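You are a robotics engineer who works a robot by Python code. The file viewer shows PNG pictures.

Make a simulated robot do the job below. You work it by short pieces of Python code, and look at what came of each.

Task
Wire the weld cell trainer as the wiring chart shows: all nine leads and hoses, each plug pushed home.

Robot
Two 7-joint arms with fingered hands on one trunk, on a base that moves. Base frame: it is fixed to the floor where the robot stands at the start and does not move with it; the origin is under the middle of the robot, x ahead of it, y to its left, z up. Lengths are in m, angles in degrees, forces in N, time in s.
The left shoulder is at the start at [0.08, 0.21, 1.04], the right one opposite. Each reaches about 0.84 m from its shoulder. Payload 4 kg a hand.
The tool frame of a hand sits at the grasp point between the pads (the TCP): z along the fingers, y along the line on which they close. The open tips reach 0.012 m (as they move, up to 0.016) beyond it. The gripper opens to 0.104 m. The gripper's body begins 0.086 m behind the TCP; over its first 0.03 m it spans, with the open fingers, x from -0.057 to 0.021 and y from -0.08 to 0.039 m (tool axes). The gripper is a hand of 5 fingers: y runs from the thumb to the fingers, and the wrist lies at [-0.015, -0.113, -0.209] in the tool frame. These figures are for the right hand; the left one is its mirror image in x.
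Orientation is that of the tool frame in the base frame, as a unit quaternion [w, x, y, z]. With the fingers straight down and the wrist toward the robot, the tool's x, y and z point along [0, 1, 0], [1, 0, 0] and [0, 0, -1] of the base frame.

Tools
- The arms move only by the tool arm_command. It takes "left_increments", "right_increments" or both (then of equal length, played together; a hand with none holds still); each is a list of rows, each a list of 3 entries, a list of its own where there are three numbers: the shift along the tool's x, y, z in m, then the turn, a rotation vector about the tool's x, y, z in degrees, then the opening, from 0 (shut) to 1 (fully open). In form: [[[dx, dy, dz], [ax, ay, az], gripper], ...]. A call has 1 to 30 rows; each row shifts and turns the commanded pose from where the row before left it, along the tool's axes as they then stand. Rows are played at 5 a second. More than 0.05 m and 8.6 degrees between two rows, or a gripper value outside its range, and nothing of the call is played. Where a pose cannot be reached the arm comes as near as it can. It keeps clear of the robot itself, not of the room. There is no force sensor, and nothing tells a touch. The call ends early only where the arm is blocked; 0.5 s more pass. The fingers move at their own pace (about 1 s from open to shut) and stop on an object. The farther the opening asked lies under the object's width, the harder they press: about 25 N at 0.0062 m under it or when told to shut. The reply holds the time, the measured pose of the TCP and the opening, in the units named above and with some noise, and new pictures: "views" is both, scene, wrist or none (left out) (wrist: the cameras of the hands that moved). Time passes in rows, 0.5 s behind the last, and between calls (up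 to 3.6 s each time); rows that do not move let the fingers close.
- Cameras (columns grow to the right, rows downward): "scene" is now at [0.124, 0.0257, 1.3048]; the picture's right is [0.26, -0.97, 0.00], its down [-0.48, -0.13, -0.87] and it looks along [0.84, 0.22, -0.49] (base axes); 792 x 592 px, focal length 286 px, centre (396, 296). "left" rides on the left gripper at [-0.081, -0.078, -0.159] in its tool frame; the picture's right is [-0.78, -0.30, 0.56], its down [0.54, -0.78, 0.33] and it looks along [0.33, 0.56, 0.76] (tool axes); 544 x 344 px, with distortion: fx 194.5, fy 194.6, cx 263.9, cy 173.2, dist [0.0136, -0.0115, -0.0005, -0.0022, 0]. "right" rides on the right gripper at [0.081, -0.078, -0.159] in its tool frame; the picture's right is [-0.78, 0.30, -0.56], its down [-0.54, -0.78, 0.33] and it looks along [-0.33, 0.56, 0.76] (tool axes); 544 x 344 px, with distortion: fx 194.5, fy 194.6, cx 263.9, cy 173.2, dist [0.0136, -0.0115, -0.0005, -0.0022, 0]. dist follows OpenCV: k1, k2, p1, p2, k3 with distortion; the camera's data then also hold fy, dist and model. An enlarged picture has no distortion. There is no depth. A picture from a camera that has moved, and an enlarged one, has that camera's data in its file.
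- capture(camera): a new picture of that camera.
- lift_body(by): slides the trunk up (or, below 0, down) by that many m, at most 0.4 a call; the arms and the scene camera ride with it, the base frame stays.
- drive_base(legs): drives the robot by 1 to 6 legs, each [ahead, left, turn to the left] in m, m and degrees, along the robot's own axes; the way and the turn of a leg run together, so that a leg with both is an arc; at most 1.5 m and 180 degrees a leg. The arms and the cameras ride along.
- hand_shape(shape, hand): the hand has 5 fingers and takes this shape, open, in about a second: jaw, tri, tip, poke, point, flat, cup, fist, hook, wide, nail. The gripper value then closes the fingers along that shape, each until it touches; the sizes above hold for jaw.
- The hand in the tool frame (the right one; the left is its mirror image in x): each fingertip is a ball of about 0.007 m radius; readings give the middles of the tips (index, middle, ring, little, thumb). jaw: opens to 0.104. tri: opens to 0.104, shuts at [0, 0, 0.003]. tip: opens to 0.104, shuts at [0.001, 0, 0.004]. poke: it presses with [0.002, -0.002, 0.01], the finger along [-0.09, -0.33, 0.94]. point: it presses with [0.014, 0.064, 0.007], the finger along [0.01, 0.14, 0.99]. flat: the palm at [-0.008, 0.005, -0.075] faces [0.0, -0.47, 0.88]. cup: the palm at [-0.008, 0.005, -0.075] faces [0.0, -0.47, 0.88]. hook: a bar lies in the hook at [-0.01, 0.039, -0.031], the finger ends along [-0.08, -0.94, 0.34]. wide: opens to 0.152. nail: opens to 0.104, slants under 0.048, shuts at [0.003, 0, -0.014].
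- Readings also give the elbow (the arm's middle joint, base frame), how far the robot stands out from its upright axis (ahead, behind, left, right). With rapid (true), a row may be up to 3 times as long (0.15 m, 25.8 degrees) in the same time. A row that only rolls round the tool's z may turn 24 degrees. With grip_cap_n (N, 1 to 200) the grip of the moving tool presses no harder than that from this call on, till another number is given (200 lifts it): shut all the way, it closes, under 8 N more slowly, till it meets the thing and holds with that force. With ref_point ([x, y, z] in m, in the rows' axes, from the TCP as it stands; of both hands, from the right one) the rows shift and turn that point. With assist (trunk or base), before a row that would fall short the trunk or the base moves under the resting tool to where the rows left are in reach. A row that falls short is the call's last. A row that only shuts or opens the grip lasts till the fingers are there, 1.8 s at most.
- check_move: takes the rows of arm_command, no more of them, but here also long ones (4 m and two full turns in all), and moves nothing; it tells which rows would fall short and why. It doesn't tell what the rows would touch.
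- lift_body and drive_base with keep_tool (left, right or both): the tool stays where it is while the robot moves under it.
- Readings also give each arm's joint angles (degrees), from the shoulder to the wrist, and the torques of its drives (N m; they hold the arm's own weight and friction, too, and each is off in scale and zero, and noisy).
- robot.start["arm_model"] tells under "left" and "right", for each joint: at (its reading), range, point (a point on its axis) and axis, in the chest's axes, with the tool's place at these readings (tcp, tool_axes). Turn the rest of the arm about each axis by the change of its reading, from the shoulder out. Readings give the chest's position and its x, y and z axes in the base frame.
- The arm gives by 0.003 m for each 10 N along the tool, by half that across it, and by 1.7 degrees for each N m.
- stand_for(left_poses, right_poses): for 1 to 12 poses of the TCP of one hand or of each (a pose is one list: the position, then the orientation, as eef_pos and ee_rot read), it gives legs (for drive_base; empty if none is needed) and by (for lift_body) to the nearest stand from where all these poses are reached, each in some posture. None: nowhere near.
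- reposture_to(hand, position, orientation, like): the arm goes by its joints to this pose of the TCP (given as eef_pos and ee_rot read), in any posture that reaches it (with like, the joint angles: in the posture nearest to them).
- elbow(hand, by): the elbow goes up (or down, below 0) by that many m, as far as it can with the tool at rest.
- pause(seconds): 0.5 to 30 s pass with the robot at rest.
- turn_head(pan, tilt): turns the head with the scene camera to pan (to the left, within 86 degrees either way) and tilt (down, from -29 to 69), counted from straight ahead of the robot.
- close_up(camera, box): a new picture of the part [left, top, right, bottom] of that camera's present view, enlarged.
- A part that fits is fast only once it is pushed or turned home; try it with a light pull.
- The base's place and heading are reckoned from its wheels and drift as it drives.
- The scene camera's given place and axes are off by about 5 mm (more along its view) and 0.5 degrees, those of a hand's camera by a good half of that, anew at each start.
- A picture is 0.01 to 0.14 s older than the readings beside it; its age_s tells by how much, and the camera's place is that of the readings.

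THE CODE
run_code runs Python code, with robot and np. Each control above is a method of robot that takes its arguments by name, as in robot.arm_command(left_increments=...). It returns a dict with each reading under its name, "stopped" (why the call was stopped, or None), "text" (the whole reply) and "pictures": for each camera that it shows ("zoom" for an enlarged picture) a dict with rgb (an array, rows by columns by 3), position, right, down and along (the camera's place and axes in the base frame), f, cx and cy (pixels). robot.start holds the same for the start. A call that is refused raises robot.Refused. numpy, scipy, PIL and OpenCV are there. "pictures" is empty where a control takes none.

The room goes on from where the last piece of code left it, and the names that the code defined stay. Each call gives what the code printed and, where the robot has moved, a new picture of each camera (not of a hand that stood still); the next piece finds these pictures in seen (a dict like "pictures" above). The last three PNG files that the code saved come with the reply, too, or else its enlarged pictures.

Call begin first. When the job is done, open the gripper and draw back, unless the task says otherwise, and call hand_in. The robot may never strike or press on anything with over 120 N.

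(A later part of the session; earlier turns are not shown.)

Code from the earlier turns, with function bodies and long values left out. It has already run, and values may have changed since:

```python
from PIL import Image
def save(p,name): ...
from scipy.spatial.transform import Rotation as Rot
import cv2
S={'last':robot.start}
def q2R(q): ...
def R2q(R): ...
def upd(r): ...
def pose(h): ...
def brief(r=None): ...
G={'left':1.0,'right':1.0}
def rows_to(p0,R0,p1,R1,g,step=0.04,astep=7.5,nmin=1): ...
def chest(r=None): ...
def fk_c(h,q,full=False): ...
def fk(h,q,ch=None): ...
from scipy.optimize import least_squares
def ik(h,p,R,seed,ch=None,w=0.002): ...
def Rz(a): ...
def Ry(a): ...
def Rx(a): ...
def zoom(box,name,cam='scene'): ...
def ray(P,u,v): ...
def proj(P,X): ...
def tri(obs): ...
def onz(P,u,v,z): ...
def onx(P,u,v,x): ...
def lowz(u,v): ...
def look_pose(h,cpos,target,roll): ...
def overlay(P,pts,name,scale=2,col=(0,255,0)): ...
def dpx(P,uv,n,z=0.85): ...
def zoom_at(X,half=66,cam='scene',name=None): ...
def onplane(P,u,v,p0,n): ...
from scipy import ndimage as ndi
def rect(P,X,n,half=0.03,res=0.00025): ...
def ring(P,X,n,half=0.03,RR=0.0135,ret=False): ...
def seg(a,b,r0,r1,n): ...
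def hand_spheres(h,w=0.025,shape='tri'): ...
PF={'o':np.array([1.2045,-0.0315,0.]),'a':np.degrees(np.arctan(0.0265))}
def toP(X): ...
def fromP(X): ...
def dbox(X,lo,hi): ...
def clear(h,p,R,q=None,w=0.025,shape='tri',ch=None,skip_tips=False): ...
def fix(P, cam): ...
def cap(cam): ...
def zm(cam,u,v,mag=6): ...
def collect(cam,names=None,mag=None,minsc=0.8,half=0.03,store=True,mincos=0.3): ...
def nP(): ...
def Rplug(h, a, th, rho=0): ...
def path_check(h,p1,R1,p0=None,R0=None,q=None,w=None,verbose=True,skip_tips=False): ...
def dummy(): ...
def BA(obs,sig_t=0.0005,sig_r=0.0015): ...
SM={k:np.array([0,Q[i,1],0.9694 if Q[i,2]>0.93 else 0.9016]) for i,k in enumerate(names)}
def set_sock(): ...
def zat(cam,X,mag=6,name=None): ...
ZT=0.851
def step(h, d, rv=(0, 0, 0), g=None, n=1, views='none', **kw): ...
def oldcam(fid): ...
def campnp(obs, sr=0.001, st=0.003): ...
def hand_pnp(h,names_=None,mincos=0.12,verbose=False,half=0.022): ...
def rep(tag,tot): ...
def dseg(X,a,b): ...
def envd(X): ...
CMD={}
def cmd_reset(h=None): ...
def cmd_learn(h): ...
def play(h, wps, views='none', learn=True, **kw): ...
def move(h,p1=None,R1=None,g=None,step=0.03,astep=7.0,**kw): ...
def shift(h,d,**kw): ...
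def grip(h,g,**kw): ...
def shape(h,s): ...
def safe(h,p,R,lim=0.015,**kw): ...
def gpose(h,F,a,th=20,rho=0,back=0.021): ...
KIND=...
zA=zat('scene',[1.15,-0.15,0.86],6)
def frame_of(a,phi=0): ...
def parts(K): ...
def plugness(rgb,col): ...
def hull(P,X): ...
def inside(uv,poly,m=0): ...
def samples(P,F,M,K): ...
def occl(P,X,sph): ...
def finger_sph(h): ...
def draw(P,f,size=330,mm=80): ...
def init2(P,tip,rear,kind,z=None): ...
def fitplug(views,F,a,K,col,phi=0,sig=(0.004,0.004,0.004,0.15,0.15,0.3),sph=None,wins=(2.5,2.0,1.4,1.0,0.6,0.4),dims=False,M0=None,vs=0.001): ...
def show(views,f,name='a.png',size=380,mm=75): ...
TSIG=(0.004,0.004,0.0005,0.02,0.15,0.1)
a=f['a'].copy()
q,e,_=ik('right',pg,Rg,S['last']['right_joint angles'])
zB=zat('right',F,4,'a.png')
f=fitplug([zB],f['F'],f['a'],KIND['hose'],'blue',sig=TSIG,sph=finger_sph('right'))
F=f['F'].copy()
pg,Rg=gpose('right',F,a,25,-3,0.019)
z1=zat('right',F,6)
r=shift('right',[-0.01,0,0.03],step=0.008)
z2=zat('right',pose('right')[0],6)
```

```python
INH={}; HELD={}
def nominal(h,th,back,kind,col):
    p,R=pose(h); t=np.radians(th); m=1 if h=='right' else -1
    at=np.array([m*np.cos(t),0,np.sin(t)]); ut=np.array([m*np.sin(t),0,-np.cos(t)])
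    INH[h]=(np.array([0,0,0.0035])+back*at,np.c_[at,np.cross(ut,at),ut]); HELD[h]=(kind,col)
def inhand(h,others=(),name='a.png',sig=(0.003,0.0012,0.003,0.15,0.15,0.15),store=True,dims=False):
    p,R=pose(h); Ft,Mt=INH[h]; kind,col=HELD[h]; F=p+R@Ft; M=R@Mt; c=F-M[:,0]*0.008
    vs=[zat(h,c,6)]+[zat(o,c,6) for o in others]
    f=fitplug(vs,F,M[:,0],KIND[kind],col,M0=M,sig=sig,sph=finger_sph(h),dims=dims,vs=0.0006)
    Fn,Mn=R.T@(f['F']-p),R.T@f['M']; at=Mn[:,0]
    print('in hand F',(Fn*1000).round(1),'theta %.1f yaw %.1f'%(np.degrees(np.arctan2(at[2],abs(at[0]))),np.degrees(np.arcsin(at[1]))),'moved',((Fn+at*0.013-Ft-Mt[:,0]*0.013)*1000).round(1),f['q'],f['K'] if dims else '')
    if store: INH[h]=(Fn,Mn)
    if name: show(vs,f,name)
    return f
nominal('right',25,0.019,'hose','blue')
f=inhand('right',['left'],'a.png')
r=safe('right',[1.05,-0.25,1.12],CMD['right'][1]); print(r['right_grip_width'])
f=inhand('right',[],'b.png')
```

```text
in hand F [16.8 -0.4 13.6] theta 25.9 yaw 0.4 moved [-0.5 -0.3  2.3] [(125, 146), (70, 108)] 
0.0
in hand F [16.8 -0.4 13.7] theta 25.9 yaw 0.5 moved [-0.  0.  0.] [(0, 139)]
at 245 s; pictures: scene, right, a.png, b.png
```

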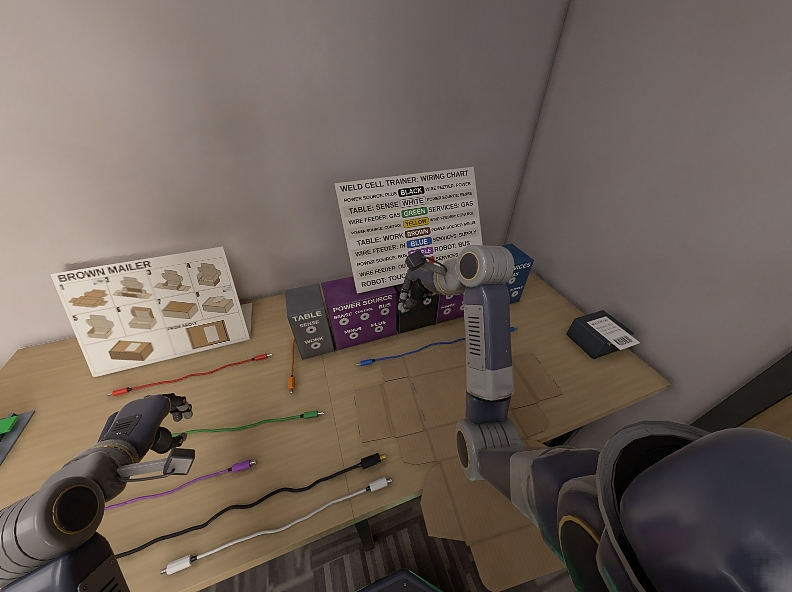

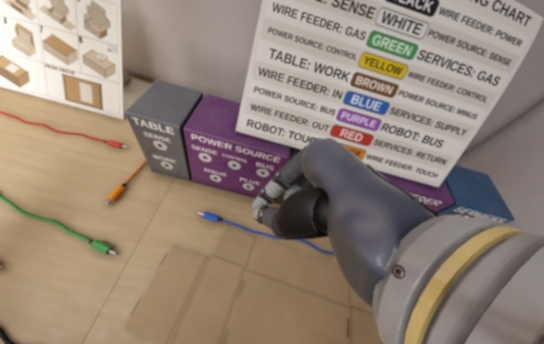

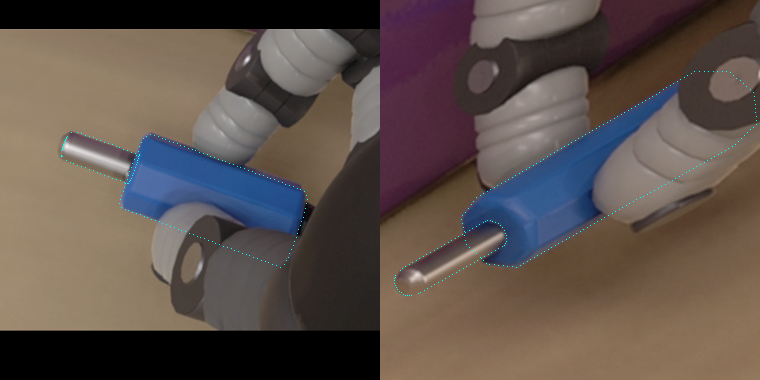

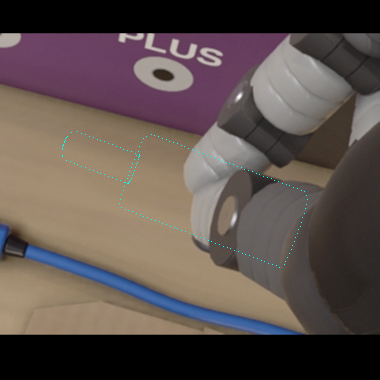

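```python
r=grip('right',0.27)
Pr=cap('right'); X=onz(Pr,211,217,ZT+0.0074); zB=zat('right',X,6,'a.png'); print(X,toP(X))
def find(P,X,col,kind,z=None,rad=0.04,dirhint=None):
    # coarse search for a lying plug by its colour: the thickest blob near X; the cord tells the rear
    K=KIND[kind]; z=(z or ZT)+K['D']/2; res=0.0005; g=np.arange(-0.07,0.0701,res); A,B=np.meshgrid(g,g)
    W=np.stack([X[0]+A,X[1]+B,np.full_like(A,z)],-1); uv=proj(P,W.reshape(-1,3)).reshape(*A.shape,2).astype(np.float32)-0.5
    m=cv2.remap(plugness(P['rgb'],col),uv[...,0],uv[...,1],cv2.INTER_LINEAR,borderValue=0); best=(-9,)
    k=70; gg=np.arange(-k,k+1)*res; a_,b_=np.meshgrid(gg,gg); near=np.hypot(A,B)<rad
    for ang in np.arange(0,180,5):
        c,s=np.cos(np.radians(ang)),np.sin(np.radians(ang)); u=a_*c+b_*s; v=-a_*s+b_*c
        i=(abs(u)<K['L']/2)&(abs(v)<K['D']/2); o=(abs(u)<K['L']/2+0.006)&(abs(v)<K['D']/2+0.005)&~i
        sc=cv2.filter2D(m,-1,(i/i.sum()-0.7*o/o.sum()).astype(np.float32),borderType=cv2.BORDER_CONSTANT)*near
        j=np.unravel_index(sc.argmax(),sc.shape)
        if sc[j]>best[0]: best=(sc[j],W[j],np.array([c,s,0]))
    sc,Cn,a=best
    if dirhint is None:
        al=(W-Cn)@a; la=np.linalg.norm(W-Cn-al[...,None]*a,axis=-1); msk=lambda sg:(sg*al>K['L']/2+0.008)&(sg*al<K['L']/2+0.04)&(la<0.015)
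        if m[msk(1)].sum()>m[msk(-1)].sum(): a=-a
    elif a@np.array(dirhint)<0: a=-a
    return Cn+a*K['L']/2,a,sc
F,a,sc=find(zB,X,'blue','hose'); print(F,a,sc)
f=fitplug([zB],F,a,KIND['hose'],'blue',sig=TSIG); print(f['F'],toP(f['F']),f['a'],f['q']); show([zB],f)
```

```text
[ 1.1276 -0.1648  0.8584] [[-0.0778 -0.1298  0.8584]]
[ 1.1306 -0.1478  0.8584] [0.0872 0.9962 0.    ] 0.9286691
[ 1.1296 -0.1483  0.8583] [[-0.0755 -0.1134  0.8583]] [0.036  0.9994 0.0002] [(87, 92)]
at 246 s; pictures: scene, right, a.png
```

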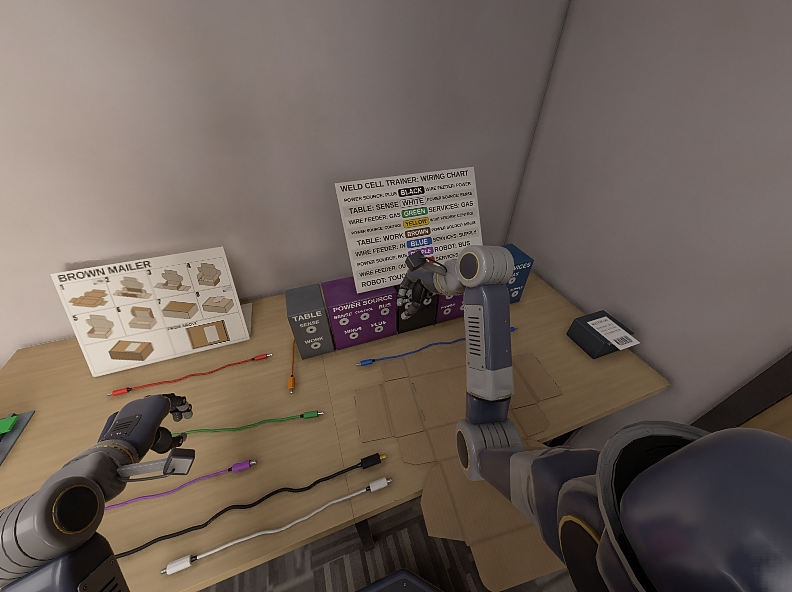

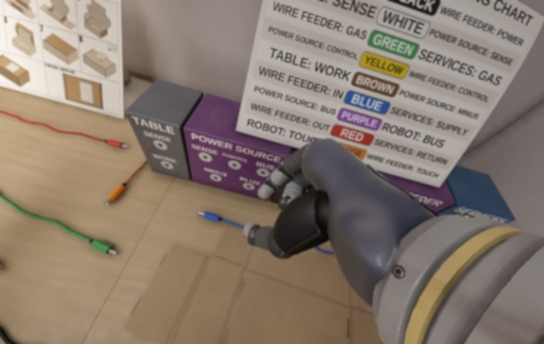

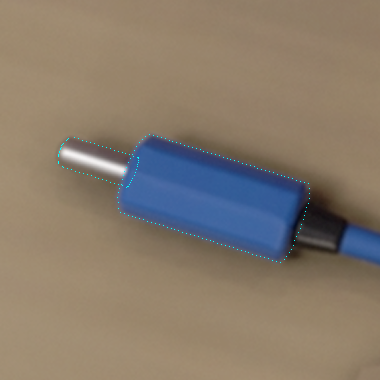

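```python
def settle(h,p,tol=0.0011,n=6,axes=np.eye(3)):
    # re-aim until the reading is near p (each re-aim draws a new landing error)
    for i in range(n):
        e=axes@(pose(h)[0]-p)
        if np.abs(e).max()<tol: break
        move(h,p+np.array([0,0,0.003])); move(h,p)
    return e
F=f['F'].copy(); a=f['a'].copy(); a[2]=0; F[2]=ZT+0.0074
pg,Rg=gpose('right',F,a,25,-3,0.019)
r=safe('right',pg+[0,0,0.03],Rg,lim=0.01)
r=move('right',pg+[0,0,0.008],Rg,step=0.008)
r=move('right',pg+[0,0,-0.001],Rg,step=0.003,learn=False); print(pose('right')[0]-pg,r['right_fingertips'])
r=grip('right',0.0,grip_cap_n=12); r=upd(robot.pause(seconds=1.5)); print(r['right_grip_width'],r['right_fingertips'])
nominal('right',25,0.019,'hose','blue')
r=shift('right',[0,0,0.012],step=0.004); print(r['right_grip_width'],r['right_fingertips'])
f=inhand('right',['left'],'a.png')
r=upd(robot.pause(seconds=5)); print(r['right_grip_width'],r['right_fingertips'])
f=inhand('right',['left'],'b.png')
```

```text
[0.0016 0.0005 0.002 ] [[-0.0001, 0.021, 0.0043], [-0.0078, -0.0037, -0.0473], [-0.0252, -0.0077, -0.0551], [-0.0371, -0.0077, -0.0608], [0.0001, -0.0226, 0.0031]]
0.0086 [[0.0016, 0.0083, 0.0043], [-0.0073, -0.0023, -0.0586], [-0.025, -0.0041, -0.0657], [-0.037, -0.0047, -0.0698], [0.0015, -0.0154, 0.0027]]
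0.0076 [[0.0005, 0.0105, 0.0037], [-0.0073, -0.0023, -0.0586], [-0.0248, -0.0036, -0.0645], [-0.037, -0.0047, -0.0698], [0.0008, -0.0155, 0.0032]]
in hand F [16.6 -2.6 11.8] theta 24.6 yaw -2.0 moved [-0.5 -3.   0.2] [(115, 145), (92, 100)] 
0.0095 [[0.0005, 0.0105, 0.0037], [-0.0073, -0.0023, -0.0586], [-0.0248, -0.0036, -0.0645], [-0.037, -0.0047, -0.0698], [0.0008, -0.0155, 0.0032]]
in hand F [17.2 -2.4 11. ] theta 24.8 yaw -0.5 moved [ 0.6  0.5 -0.7] [(115, 148), (91, 100)]
at 259 s; pictures: scene, right, a.png, b.png
```

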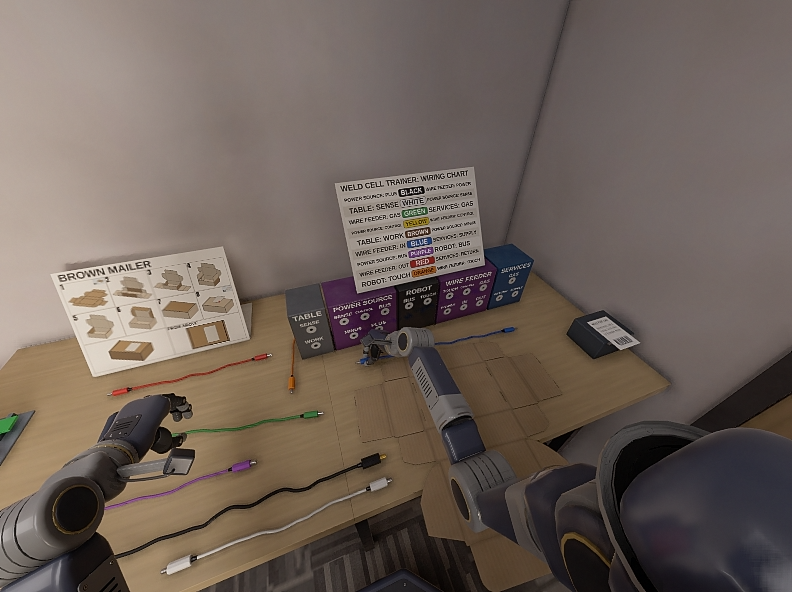

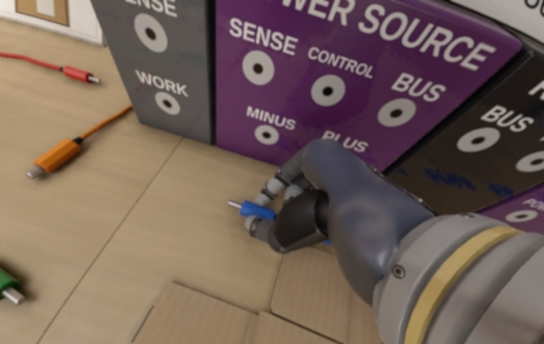

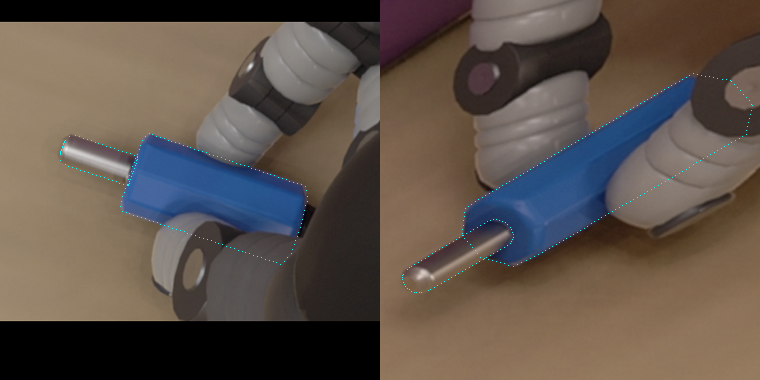

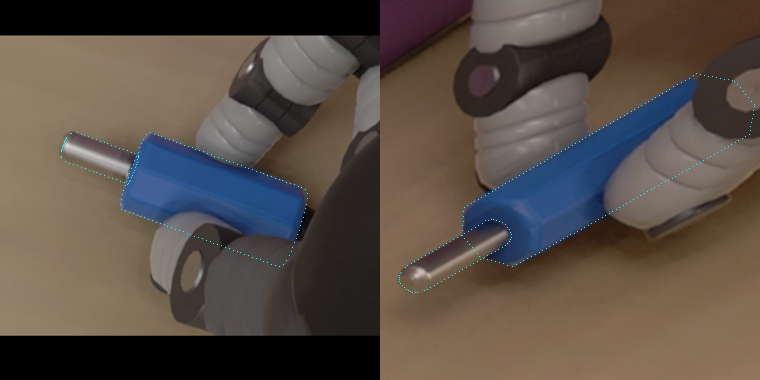

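```python
r=move('right',[1.08,-0.2,0.97],step=0.015); print(r['right_grip_width'])
f=inhand('right',[],None)
r=safe('right',[1.02,-0.3,1.12],Ry(-10)@CMD['right'][1],step=0.02); print(r['right_grip_width'])
f=inhand('right',[],'a.png'); brief()
```

```text
0.0095
in hand F [16.  -0.3 12. ] theta 18.4 yaw -1.6 moved [-0.7  1.8 -0.4] [(138, 147)] 
0.0095
in hand F [16.4 -0.6 10.1] theta 11.3 yaw -1.3 moved [ 0.8 -0.2 -3.5] [(126, 145)] 
stopped None; time_s 264.1; robot x, y, heading [0.4858, -0.0621, 1.9]; chest position [0.4892, -0.0617, 1.2979]; head pan, tilt [-20.1, 40.0]; 
left [0.9517, 0.2004, 1.0519] [0.123, 0.697, 0.696, 0.121] w 0.0209 tri q [7.6, 5.5, 8.0, 125.8, 14.8, -76.1, -14.0] elb [0.5702, 0.1501, 0.9983]
right [1.0204, -0.2961, 1.1219] [-0.07, 0.681, 0.691, 0.234] w 0.0095 tip q [18.9, 31.5, 8.0, 109.1, 33.7, -95.8, 0.0] elb [0.7095, -0.306, 1.0305]
at 264 s; pictures: scene, right, a.png
```

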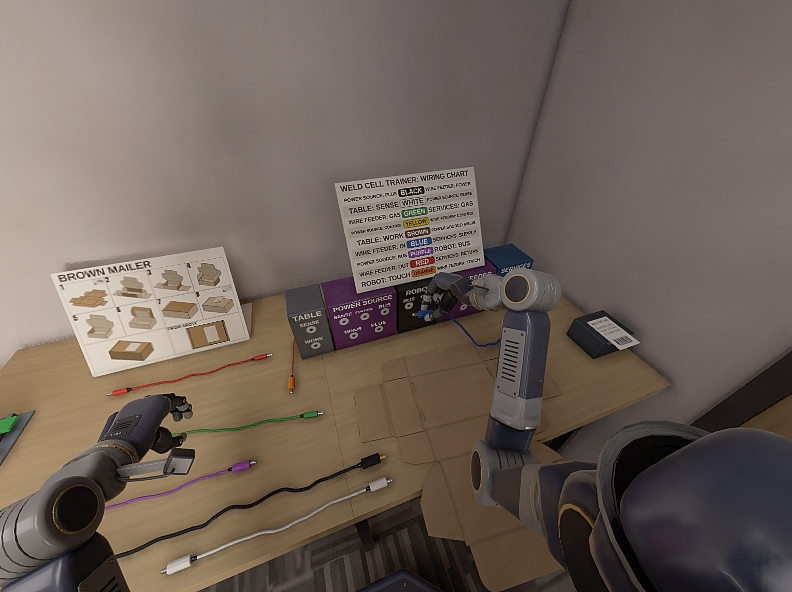

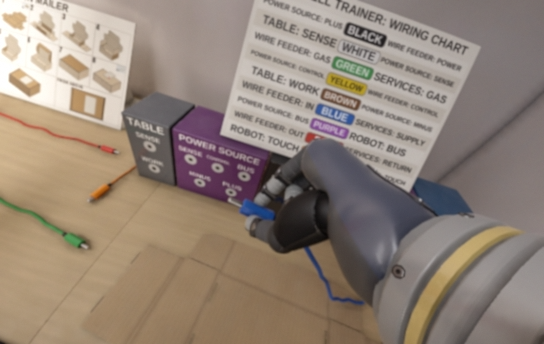

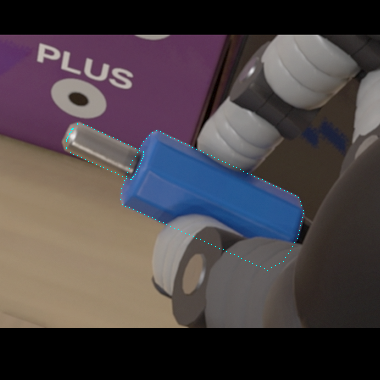

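```python
def dirv(az,el=0): return np.array([np.cos(np.radians(el))*np.cos(np.radians(az)),np.cos(np.radians(el))*np.sin(np.radians(az)),np.sin(np.radians(el))])
W1=(np.array([1.0,-0.36,1.22]),Rplug('right',dirv(75,55),15,0)); W2=(np.array([0.98,-0.36,1.43]),Rplug('right',dirv(50,75),15,0))
q,e,c=path_check('right',*W1); q,e,c=path_check('right',*W2,*W1,q)
r=safe('right',*W1,step=0.015,astep=5); print(r['right_grip_width'])
r=safe('right',*W2,step=0.015,astep=5); print(r['right_grip_width'])
f=inhand('right',[],'a.png'); brief()
```

```text
q [  25.   42.   28.   97.   59. -107.   28.] err 0.0000 {}
q [  20.   62.   27.  117.   42. -103.   69.] err 0.0000 {}
0.0094
0.0095
in hand F [18.1 -0.6 12.2] theta 5.0 yaw 2.6 moved [1.9 0.9 0.8] [(101, 152)] 
stopped None; time_s 273.7; robot x, y, heading [0.4858, -0.0621, 1.9]; chest position [0.4894, -0.0618, 1.2975]; head pan, tilt [-20.1, 40.0]; 
left [0.9514, 0.2009, 1.0521] [0.123, 0.697, 0.696, 0.121] w 0.0209 tri q [7.6, 5.5, 8.0, 125.8, 14.8, -76.2, -14.0] elb [0.567, 0.1539, 0.9962]
right [0.9793, -0.3592, 1.4301] [-0.299, 0.64, 0.299, 0.641] w 0.0095 tip q [24.2, 60.4, 23.6, 116.8, 44.7, -101.2, 72.3] elb [0.811, -0.3557, 1.1356]
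at 274 s; pictures: scene, right, a.png
```

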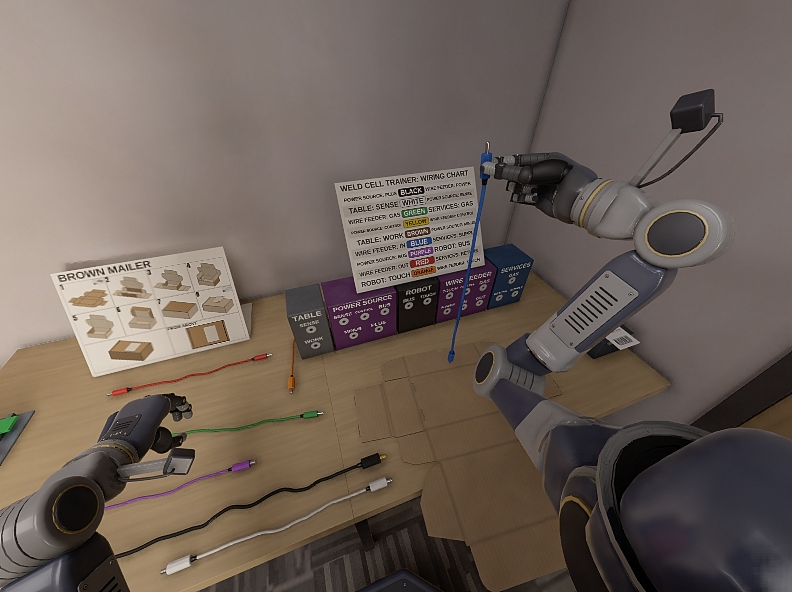

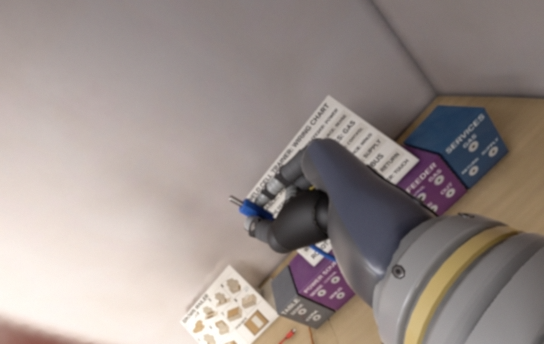

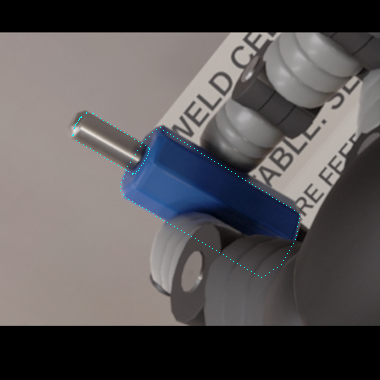

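```python
def locate(verbose=True,half=0.04):
    o=collect('scene',store=False,half=half); obs=list(o.values())
    P=obs[0]['P']; M=np.c_[P['right'],P['down'],P['along']]; Xm=np.array([SM[v['k']] for v in obs]); xy=np.array([v['xy'] for v in obs])
    def res(x):
        X=Xm@Rz(PF['a']+np.degrees(x[2])).T+PF['o']+[x[0],x[1],0]
        Y=(X-P['position']-[0,0,x[3]])@(Rot.from_rotvec([x[4],x[5],0]).as_matrix()@M)
        return np.r_[((Y[:,:2]/Y[:,2:]-xy)/0.0003).ravel(),x[3]/0.0007,x[4:]/0.001,x[:2]/0.02,x[2]/0.03]
    s=least_squares(res,np.zeros(6),x_scale=0.001,loss='soft_l1'); x=s.x
    PF['o']=PF['o']+[x[0],x[1],0]; PF['a']+=np.degrees(x[2]); set_sock()
    if verbose: print('located',len(obs),'shift',(x[:2]*1000).round(1),round(np.degrees(x[2]),2),'dz',round(x[3]*1000,1),'res',np.abs(s.fun[:-6]).max().round(1),PF)
def drive_to(x,y,hd=None,keep=None):
    bx,by,bh=S['last']['robot x, y, heading']; hd=bh if hd is None else hd
    d=Rz(-bh)@[x-bx,y-by,0]; kw={'keep_tool':keep} if keep else {}
    if abs(hd-bh)<0.01: legs=[[float(d[0]),float(d[1]),0.0]]
    else: legs=[[float(d[0]),float(d[1]),0.0],[0.0,0.0,float(hd-bh)]]
    r=upd(robot.drive_base(legs=legs,**kw)); cmd_reset()
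    if r['stopped']: print('STOPPED',r['stopped'])
    print('base',r['robot x, y, heading']); return r
def head(pan,tilt): return upd(robot.turn_head(pan=pan,tilt=tilt))
r=drive_to(0.52,-0.33,keep='right'); r=head(-10,40); brief(); locate()
f=inhand('right',['scene'],'a.png',sig=(0.003,0.002,0.003,0.3,0.15,0.15))
```

```text
base [0.5202, -0.3283, 1.9]
stopped None; time_s 284.8; robot x, y, heading [0.5202, -0.3281, 1.9]; chest position [0.5263, -0.3292, 1.298]; head pan, tilt [-10.1, 40.0]; 
left [0.986, -0.0674, 1.0505] [0.123, 0.697, 0.696, 0.121] w 0.0209 tri q [7.6, 5.3, 8.0, 125.8, 14.8, -75.9, -14.0] elb [0.6039, -0.1183, 0.9966]
right [0.9821, -0.3613, 1.432] [-0.298, 0.64, 0.299, 0.642] w 0.0094 tip q [-9.2, 60.9, -18.0, 131.9, -7.2, -103.2, 104.1] elb [0.8599, -0.4951, 1.1365]
located 14 shift [0.7 1.8] -0.01 dz 0.6 res 0.4 {'o': array([ 1.203 , -0.0313,  0.    ]), 'a': np.float64(1.3613636245604128)}
in hand F [14.6 -2.2 12.5] theta 10.9 yaw 4.1 moved [-3.8 -1.3  1.6] [(109, 149), (84, 114)]
at 286 s; pictures: scene, left, a.png
```

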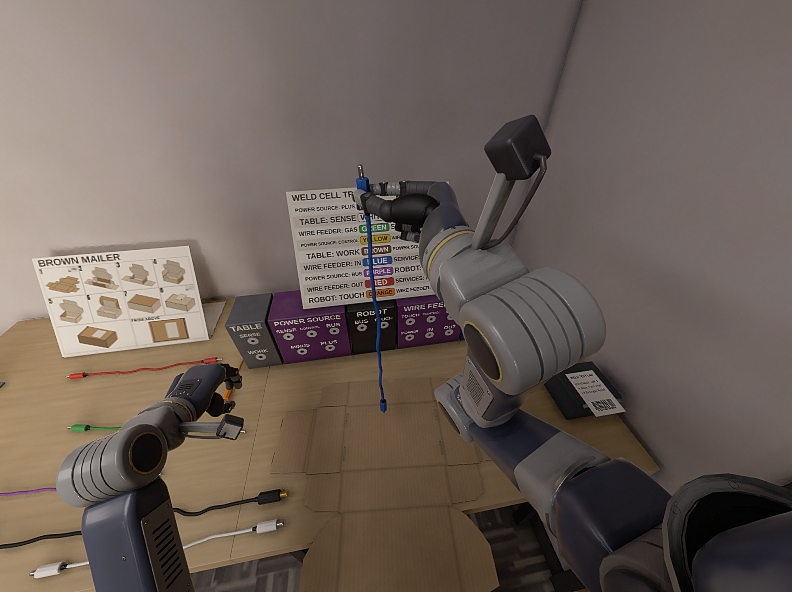

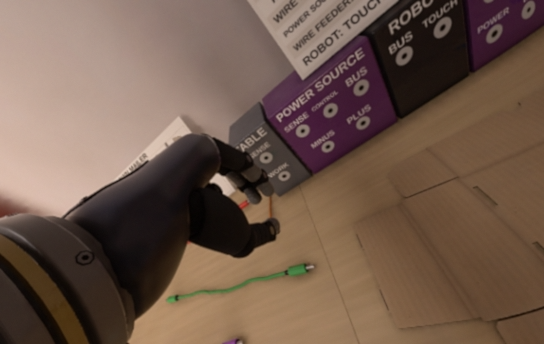

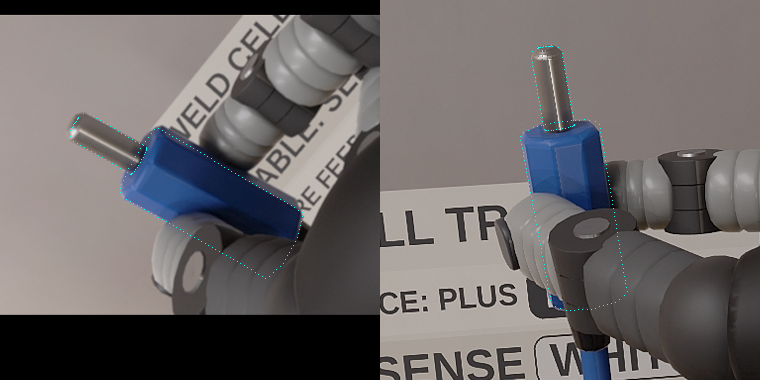

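```python
def chain(h,wps,lim=0.015,step=0.015,astep=4,go=True,**kw):
    p0,R0=CMD[h][:2]; q=None
    for p,R in wps:
        q1,e,c=path_check(h,np.array(p,float),R,p0,R0,q,verbose=not go)
        if go and (e>0.002 or c<lim): path_check(h,np.array(p,float),R,p0,R0,q); raise Exception('not safe')
        p0,R0,q=np.array(p,float),R,q1
    if go: return play(h,[(p,R,G[h],step,astep) for p,R in wps],**kw)
W=[([1.0,-0.31,1.42],Rplug('right',dirv(40,75),10,0)),([1.01,-0.39,1.36],Rplug('right',dirv(20,70),10,0)),([1.03,-0.52,1.26],Rplug('right',dirv(0,55),10,15)),([1.05,-0.64,1.1],Rplug('right',dirv(-10,35),10,25)),([1.08,-0.72,0.94],Rplug('right',dirv(-5,15),10,20))]
chain('right',W,go=False)
r=chain('right',W); print(r['right_grip_width']); brief()
r=head(-15,45)
f=inhand('right',[],'a.png',sig=(0.003,0.002,0.003,0.3,0.15,0.15))
```

```text
q [ -17.   65.  -31.  119.  -26. -108.  111.] err 0.0000 {}
q [ -15.   56.  -34.  121.  -46. -114.  109.] err 0.0000 {}
q [   0.   40.  -20.  129.  -33. -112.  101.] err 0.0000 {}
q [ 17.  24.  -4. 117. -10. -98.  93.] err 0.0000 {}
q [ 24.  27.  -3.  85. -10. -85.  81.] err 0.0000 {'printer': 0.014}
q [ 24.  27.  -3.  85. -10. -85.  81.] err 0.0000 {'printer': 0.014}
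Traceback (most recent call last):
  File "code52", line 11, in <module>
    r=chain('right',W); print(r['right_grip_width']); brief()
  File "code52", line 6, in chain
    if go and (e>0.002 or c<lim): path_check(h,np.array(p,float),R,p0,R0,q); raise Exception('not safe')
                                                                             ^^^^^^^^^^^^^^^^^^^^^^^^^^^
Exception: not safe
at 286 s; pictures: none, as the robot has not moved
```

```python
def lift(by,keep=None):
    r=upd(robot.lift_body(by=float(by),**({'keep_tool':keep} if keep else {}))); cmd_reset()
    if r['stopped']: print('STOPPED',r['stopped'])
    return r
r=lift(0.06,'right')
r=drive_to(0.58,-0.36,keep='right'); brief(); locate()
chain('right',W,go=False); dummy()
```

```text
base [0.5863, -0.3596, 1.9]
stopped None; time_s 289.5; robot x, y, heading [0.5863, -0.3596, 1.9]; chest position [0.5834, -0.3613, 1.3573]; head pan, tilt [-10.1, 40.0]; 
left [1.0457, -0.099, 1.1125] [0.124, 0.697, 0.696, 0.121] w 0.0209 tri q [6.9, 5.6, 8.6, 125.9, 14.7, -76.3, -13.9] elb [0.665, -0.1499, 1.0582]
right [0.98, -0.36, 1.4318] [-0.299, 0.64, 0.299, 0.642] w 0.0094 tip q [-18.9, 47.6, -32.7, 141.4, -29.7, -105.3, 108.3] elb [0.8688, -0.5042, 1.1442]
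located 10 shift [-0.5  0.7] -0.0 dz 0.6 res 1.2 {'o': array([ 1.2025, -0.0307,  0.    ]), 'a': np.float64(1.3565969853188569)}
q [ -28.   53.  -39.  125.  -44. -111.  114.] err 0.0000 {}
q [ -28.   41.  -39.  125.  -66. -114.  112.] err 0.0000 {}
q [  -9.   20.  -26.  137.  -49. -107.  109.] err 0.0000 {}
q [ 14.   2.  -5. 126. -15. -87.  98.] err 0.0000 {}
q [ 21.  11.  -0.  93. -12. -77.  83.] err 0.0000 {'printer': 0.014}
at 290 s; pictures: scene, left, x.png
```

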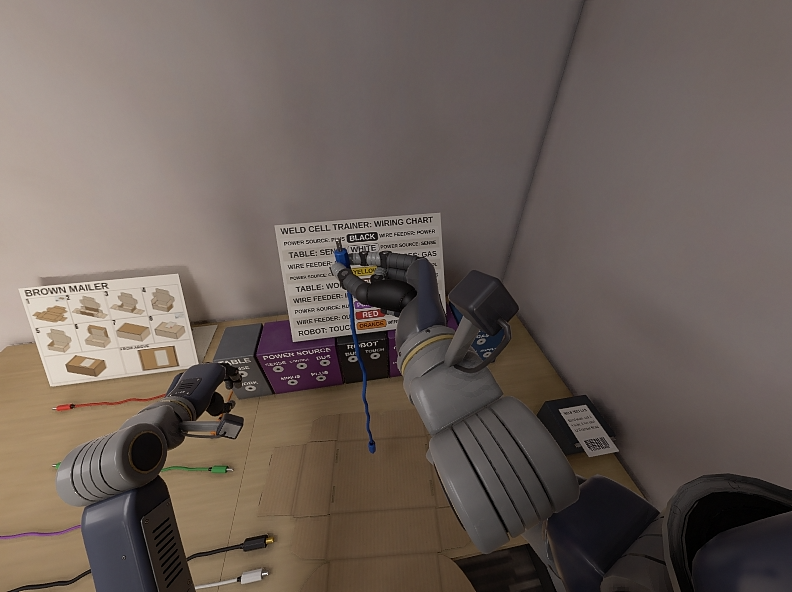

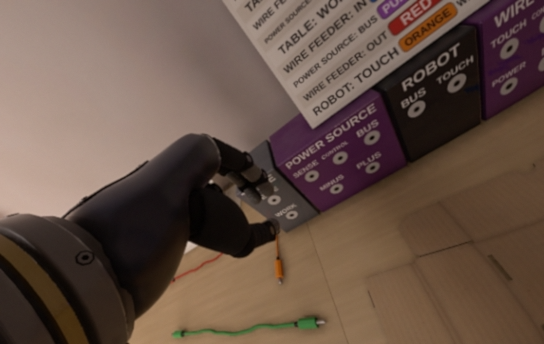

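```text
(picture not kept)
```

```python
Ps=cap('scene'); print(toP(onz(Ps,538,414,ZT)),toP(onz(Ps,544,402,ZT+0.07)),toP(onz(Ps,580,395,ZT+0.07)))
W[-1]=([1.11,-0.715,0.93],Rplug('right',dirv(-5,15),10,20))
r=chain('right',W); print(r['right_grip_width']); brief()
r=head(-15,50)
f=inhand('right',[],'a.png',sig=(0.003,0.002,0.003,0.3,0.15,0.15))
```

```text
[[-0.1821 -0.7828  0.851 ]] [[-0.1848 -0.7743  0.921 ]] [[-0.1822 -0.8795  0.921 ]]
0.0094
stopped None; time_s 300.9; robot x, y, heading [0.5864, -0.3596, 1.9]; chest position [0.5856, -0.3615, 1.357]; head pan, tilt [-10.1, 40.0]; 
left [1.0463, -0.1013, 1.1118] [0.123, 0.698, 0.695, 0.121] w 0.0209 tri q [6.9, 5.7, 8.6, 125.9, 14.7, -76.4, -13.9] elb [0.6653, -0.1524, 1.0578]
right [1.1099, -0.7162, 0.9314] [-0.164, 0.96, -0.036, 0.223] w 0.0094 tip q [-0.4, 15.9, 23.9, 86.4, -16.9, -73.8, 81.0] elb [0.7334, -0.558, 1.0648]
in hand F [13.6 -0.4 12.3] theta 3.9 yaw -1.5 moved [-0.7  0.5 -1.9] [(89, 139)]
at 302 s; pictures: scene, right, a.png
```

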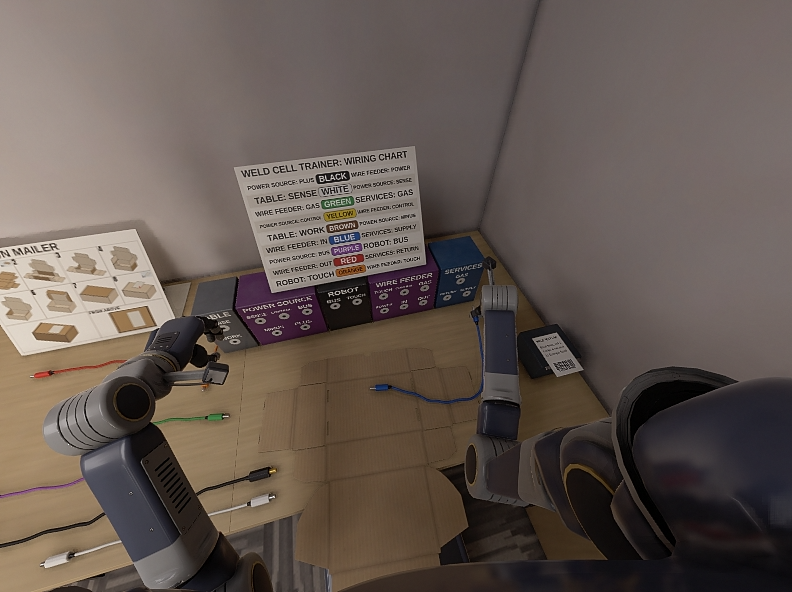

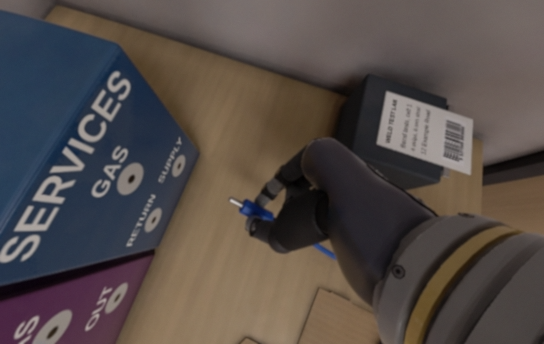

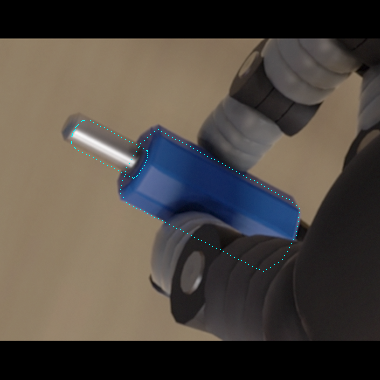

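```python
def inhand(h,others=(),name='a.png',ths=None,sig=(0.003,0.001,0.002,0.12,0.1,0.15),store=True,dims=False,vs=None):
    p,R=pose(h); Ft,Mt=INH[h]; kind,col=HELD[h]; m=1 if h=='right' else -1
    ft=np.array(S['last'][h+'_fingertips']); fg=ft[:2].mean(0) if S['last'][h+'_shape']=='tri' else ft[0]; Cn=(fg+ft[4])/2
    c=p+R@(Ft-Mt[:,0]*0.008); views=vs or [zat(h,c,6)]+[zat(o,c,6) for o in others]
    starts=[(Ft,Mt)]; back=np.clip((Ft-Cn)@Mt[:,0],0.012,0.026)
    for th in (ths or []):
        t=np.radians(th); at=np.array([m*np.cos(t),0,np.sin(t)]); ut=np.array([m*np.sin(t),0,-np.cos(t)])
        starts.append((Cn+back*at,np.c_[at,np.cross(ut,at),ut]))
    best=None; sph=finger_sph(h)
    for F0,M0 in starts:
        f=fitplug(views,p+R@F0,R@M0[:,0],KIND[kind],col,M0=R@M0,sig=sig,sph=sph,dims=dims,vs=0.0007)
        f['score']=np.mean([a/max(b,1) for a,b in f['q']]) if f['q'] else 0
        if best is None or f['score']>best['score']: best=f
    f=best; Fn,Mn=R.T@(f['F']-p),R.T@f['M']; at=Mn[:,0]
    off=Mn.T@(Fn-Cn)
    print('in hand F',(Fn*1000).round(1),'theta %.1f yaw %.1f'%(np.degrees(np.arctan2(at[2],abs(at[0]))),np.degrees(np.arcsin(at[1]))),'vs pinch (fwd,side,up)',(off*1000).round(1),'tip moved',((Fn+at*0.013-Ft-Mt[:,0]*0.013)*1000).round(1),f['q'],f['K'] if dims else '')
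    if store: INH[h]=(Fn,Mn)
    if name: show(views,f,name)
    f['views']=views
    return f
f=inhand('right',[],'a.png',ths=[-15,-5,5])
def place_pose(h,F,a,rho):
    # tool pose that puts the held plug's front shoulder at F with its pin along a
    Ft,Mt=INH[h]; at=Mt[:,0]; th=np.degrees(np.arctan2(at[2],abs(at[0]))); R=Rplug(h,a,th,rho); a=np.array(a)/np.linalg.norm(a)
    v=R@at; R=Rot.from_rotvec(np.cross(v,a)).as_matrix()@R
    return np.array(F)-R@Ft,R
p,R=place_pose('right',[1.11,-0.70,ZT+0.009],dirv(10),0)
print(p); path_check('right',p,R)
```

```text
in hand F [16.3 -3.4  4.5] theta -3.2 yaw -4.4 vs pinch (fwd,side,up) [15.2 -1.8 -1.6] tip moved [ 2.7 -3.7 -9.3] [(104, 137)] 
[ 1.0943 -0.705   0.8654]
q [ -3.  26.  14.  61. -43. -82.  81.] err 0.0000 {'table': 0.003, 'card': 0.003, 'panel': 0.008, 'chart': 0.041, 'printer': 0.024}
at 302 s; pictures: a.png
```

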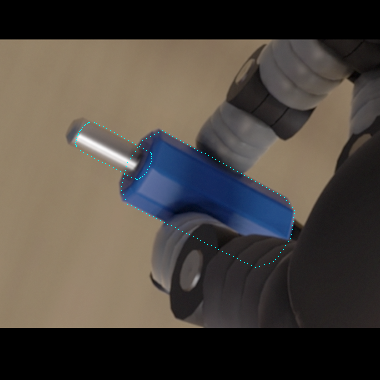

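```python
R=Rplug('right',dirv(10),5,0); p=np.array([1.085,-0.695,ZT+0.012])
r=safe('right',p+[0,0,0.02],R,lim=0.008,step=0.012,astep=4)
r=move('right',p,R,step=0.005,learn=False)
r=grip('right',0.28)
r=shift('right',[0,0,0.06],step=0.015)
r=shape('right','tri'); r=grip('right',0.28); print(r['right_fingertips'])
X=p+[0,0,-0.004]; zB=zat('right',X,5)
F,a,sc=find(zB,X,'blue','hose',dirhint=[1,0,0]); f=fitplug([zB],F,a,KIND['hose'],'blue',sig=TSIG,sph=finger_sph('right'),dims=True); print(sc,f); show([zB],f)
```

```text
[[0.009, 0.0197, 0.0041], [-0.0086, 0.0197, 0.0039], [-0.0244, -0.0072, -0.0555], [-0.0363, -0.0079, -0.0622], [-0.0005, -0.0183, 0.0028]]
1.0031506e-17 {'F': array([ 1.0759, -0.6971,  0.8584]), 'M': array([[ 0.9676,  0.2524,  0.    ],
       [-0.2524,  0.9676, -0.    ],
       [-0.0001,  0.    ,  1.    ]]), 'a': array([ 0.9676, -0.2524, -0.0001]), 'K': {'L': 0.034, 'D': 0.01477, 'l': 0.0145, 'r': 0.003, 'e': 0.5}, 'tip': array([ 1.0899, -0.7008,  0.8584]), 'q': [(0, 104)], 'sh': [array([-0., -0.,  0.])]}
at 312 s; pictures: scene, right, a.png
```

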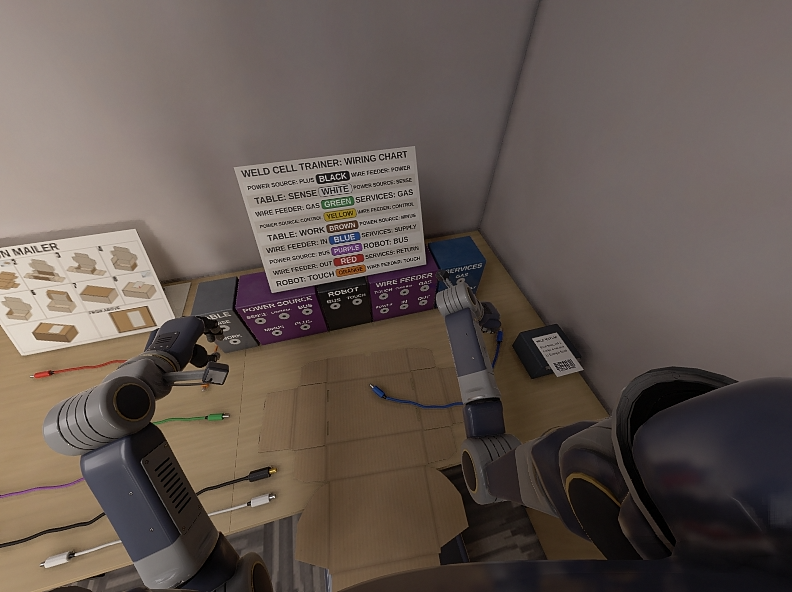

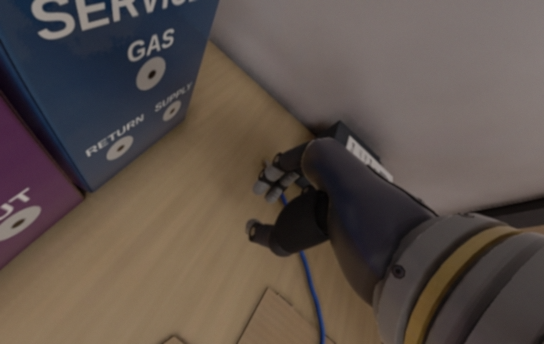

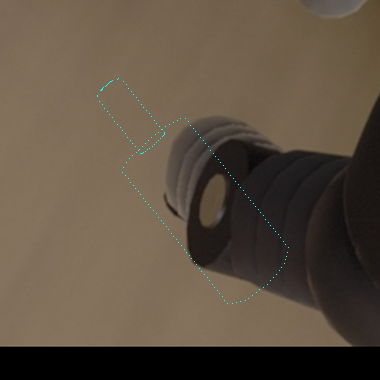

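```python
r=safe('right',[1.03,-0.74,1.0],Rplug('right',dirv(-20),20,0))
Pr=cap('right'); save(Pr,'b.png')
X=np.array([1.11,-0.76,ZT]); zB=zat('right',X,3)
F,a,sc=find(zB,X,'blue','hose',dirhint=[1,0,0],rad=0.06); zB=zat('right',F-a*0.01,6); f=fitplug([zB],F,a,KIND['hose'],'blue',sig=TSIG,sph=finger_sph('right'),dims=True); print(sc,f); show([zB],f)
```

```text
0.92879957 {'F': array([ 1.0827, -0.7943,  0.8584]), 'M': array([[ 0.8449,  0.5349,  0.0074],
       [-0.535 ,  0.8449,  0.0043],
       [-0.0039, -0.0076,  1.    ]]), 'a': array([ 0.8449, -0.535 , -0.0039]), 'K': {'L': 0.0335, 'D': 0.01488, 'l': 0.01466, 'r': 0.00305, 'e': 0.5}, 'tip': array([ 1.0951, -0.8022,  0.8583]), 'q': [(133, 133)], 'sh': [array([ 0.,  0., -0.])]}
at 313 s; pictures: scene, right, b.png, a.png
```

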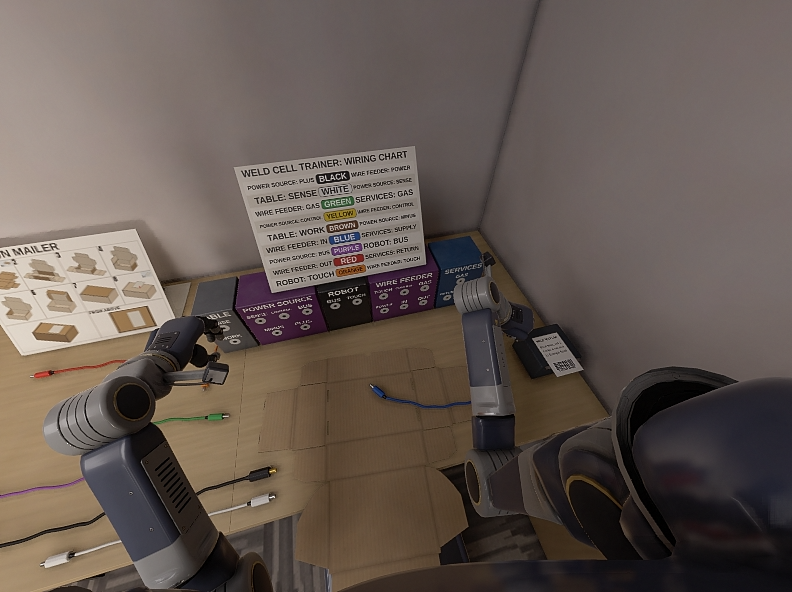

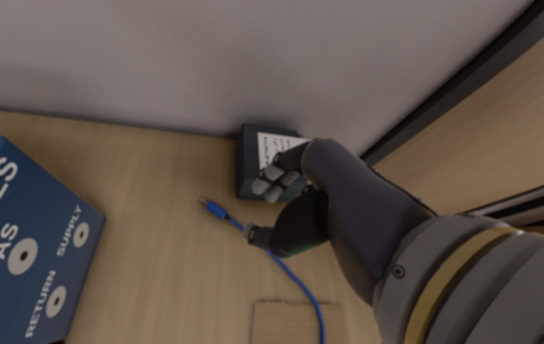

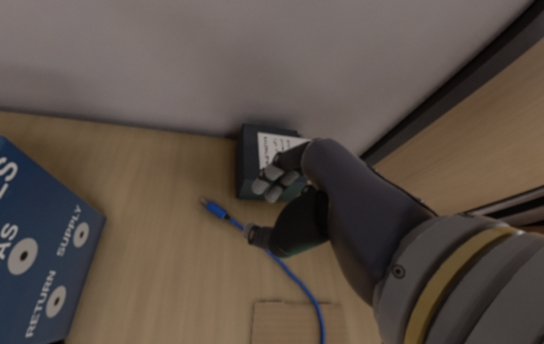

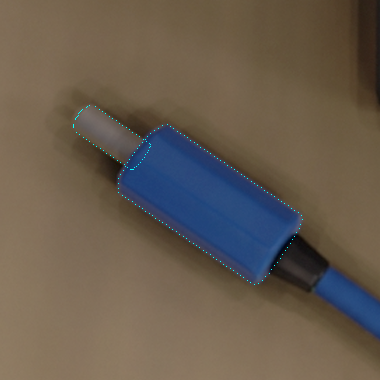

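```python
fA=f
zP=zm('right',255,175,4); save(zP,'a.png'); zQ=zm('scene',540,345,6); save(zQ,'b.png')
```

```text
at 313 s; pictures: a.png, b.png
```

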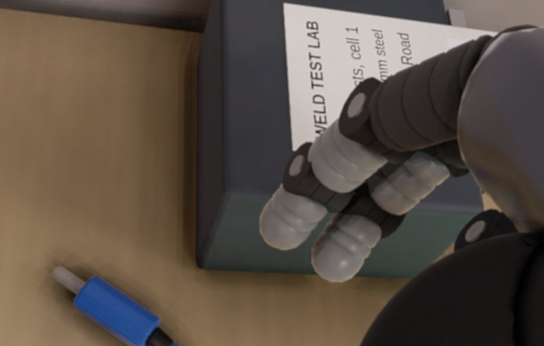

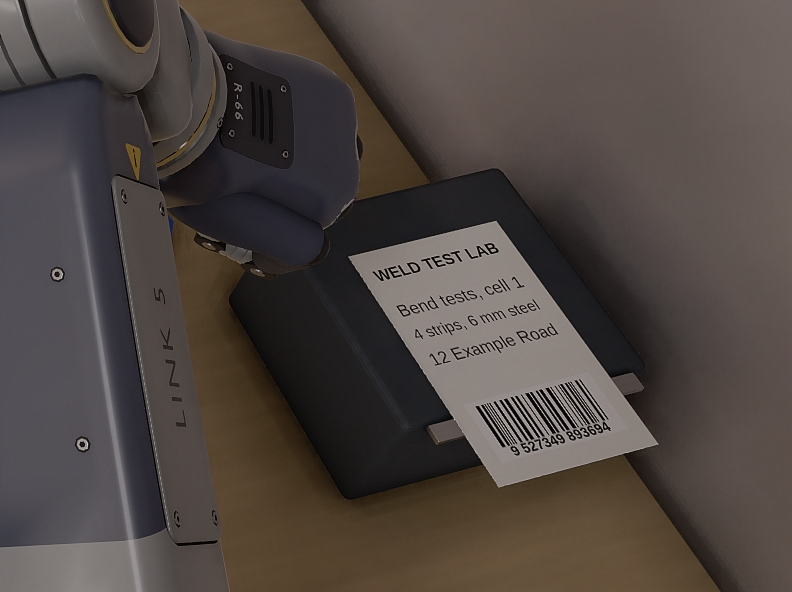

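```python
print(onz(zP,197,268,ZT),onz(zQ,229,300,ZT),toP(onz(zQ,229,300,ZT)),toP(onz(zQ,345,499,ZT)))
print(tri([(zP,283,3),(zQ,497,221)]), toP(onz(zQ,720,592,ZT)))
_envd=envd
def envd(X):
    D=_envd(X); D['printer']=dbox(toP(X),[-0.31,-0.9,0.8],[-0.18,-0.777,0.925]); return D
for th in (8,14):
  for rho in (0,-4,-8):
    F=fA['F'].copy(); a=fA['a'].copy(); a[2]=0
    pg,Rg=gpose('right',F+[0,0,0.0015],a,th,rho,0.019)
    q,e,_=ik('right',pg,Rg,S['last']['right_joint angles']); print(th,rho,q.round(0),round(e,4),{k:v for k,v in clear('right',pg,Rg,q,0.026,'tri').items() if v<0.05})
```

```text
[ 1.0349 -0.8111  0.851 ] [ 1.0359 -0.8115  0.851 ] [[-0.185  -0.7766  0.851 ]] [[-0.2917 -0.776   0.851 ]]
(array([ 1.0109, -0.9077,  0.9263]), [5.720355607444062e-06, 5.720355607286217e-06]) [[-0.3712 -0.9118  0.851 ]]
8 0 [  4.  31.  20.  53. -48. -86. 111.] 0.0 {'table': 0.0, 'panel': 0.029, 'printer': -0.015}
8 -4 [  3.  32.  19.  49. -51. -87. 114.] 0.0 {'table': 0.001, 'panel': 0.022, 'printer': -0.014}
8 -8 [  3.  33.  17.  45. -54. -88. 117.] 0.0 {'table': -0.0, 'panel': 0.015, 'printer': -0.011}
14 0 [  1.  26.  21.  58. -49. -83. 115.] 0.0 {'table': -0.001, 'panel': 0.045, 'printer': -0.014}
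14 -4 [  1.  28.  19.  54. -52. -84. 118.] 0.0 {'table': 0.001, 'panel': 0.038, 'printer': -0.012}
14 -8 [  1.  29.  17.  51. -55. -86. 121.] 0.0 {'table': -0.0, 'panel': 0.031, 'printer': -0.01}
at 313 s; pictures: none, as the robot has not moved
```

```python
Ps=cap('scene'); X=onz(Ps,378,391,ZT+0.011); zA=zat('scene',X,6)
F,a,sc=find(zA,X,'blue','hose',z=ZT+0.003); print(F,a,sc,np.degrees(np.arctan2(a[1],a[0])))
pg,Rg=gpose('right',F,a,14,-3,0.019)
r=safe('right',[1.02,-0.6,1.02],Rplug('right',dirv(10),14,0))
r=safe('right',pg+[0,0,0.05]-a*0.02,Rg); brief()
zB=zat('right',F-a*0.01,6); zC=zat('left',F,6)
f=fitplug([zB,zA],F,a,KIND['hose'],'blue',sig=(0.004,0.004,0.003,0.03,0.15,0.2),sph=finger_sph('right')); print(f); show([zB,zA],f)
```

```text
[ 0.9993 -0.3889  0.8614] [0.8192 0.5736 0.    ] 0.9357814 35.0
stopped None; time_s 317.2; robot x, y, heading [0.5863, -0.3596, 1.9]; chest position [0.585, -0.3628, 1.3563]; head pan, tilt [-15.0, 50.0]; 
left [1.0461, -0.1006, 1.1117] [0.123, 0.697, 0.696, 0.122] w 0.0209 tri q [6.9, 5.8, 8.6, 125.8, 14.7, -76.4, -13.9] elb [0.6653, -0.1524, 1.0578]
right [0.9672, -0.4133, 0.9151] [-0.01, 0.945, 0.303, 0.124] w 0.0295 tri q [-38.0, 0.6, -12.3, 95.4, -42.3, -94.7, 107.3] elb [0.6593, -0.582, 1.056]
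{'F': array([ 0.9977, -0.3877,  0.8623]), 'M': array([[ 0.8018, -0.5969,  0.0298],
       [ 0.5971,  0.8021,  0.0005],
       [-0.0242,  0.0174,  0.9996]]), 'a': array([ 0.8018,  0.5971, -0.0242]), 'K': {'L': 0.034, 'D': 0.0148, 'l': 0.0145, 'r': 0.003, 'e': 0.5}, 'tip': array([ 1.0093, -0.379 ,  0.8619]), 'q': [(170, 192), (18, 19)], 'sh': [array([-0.,  0., -0.]), array([ 0.0003, -0.0007,  0.0004])]}
at 317 s; pictures: scene, right, a.png
```

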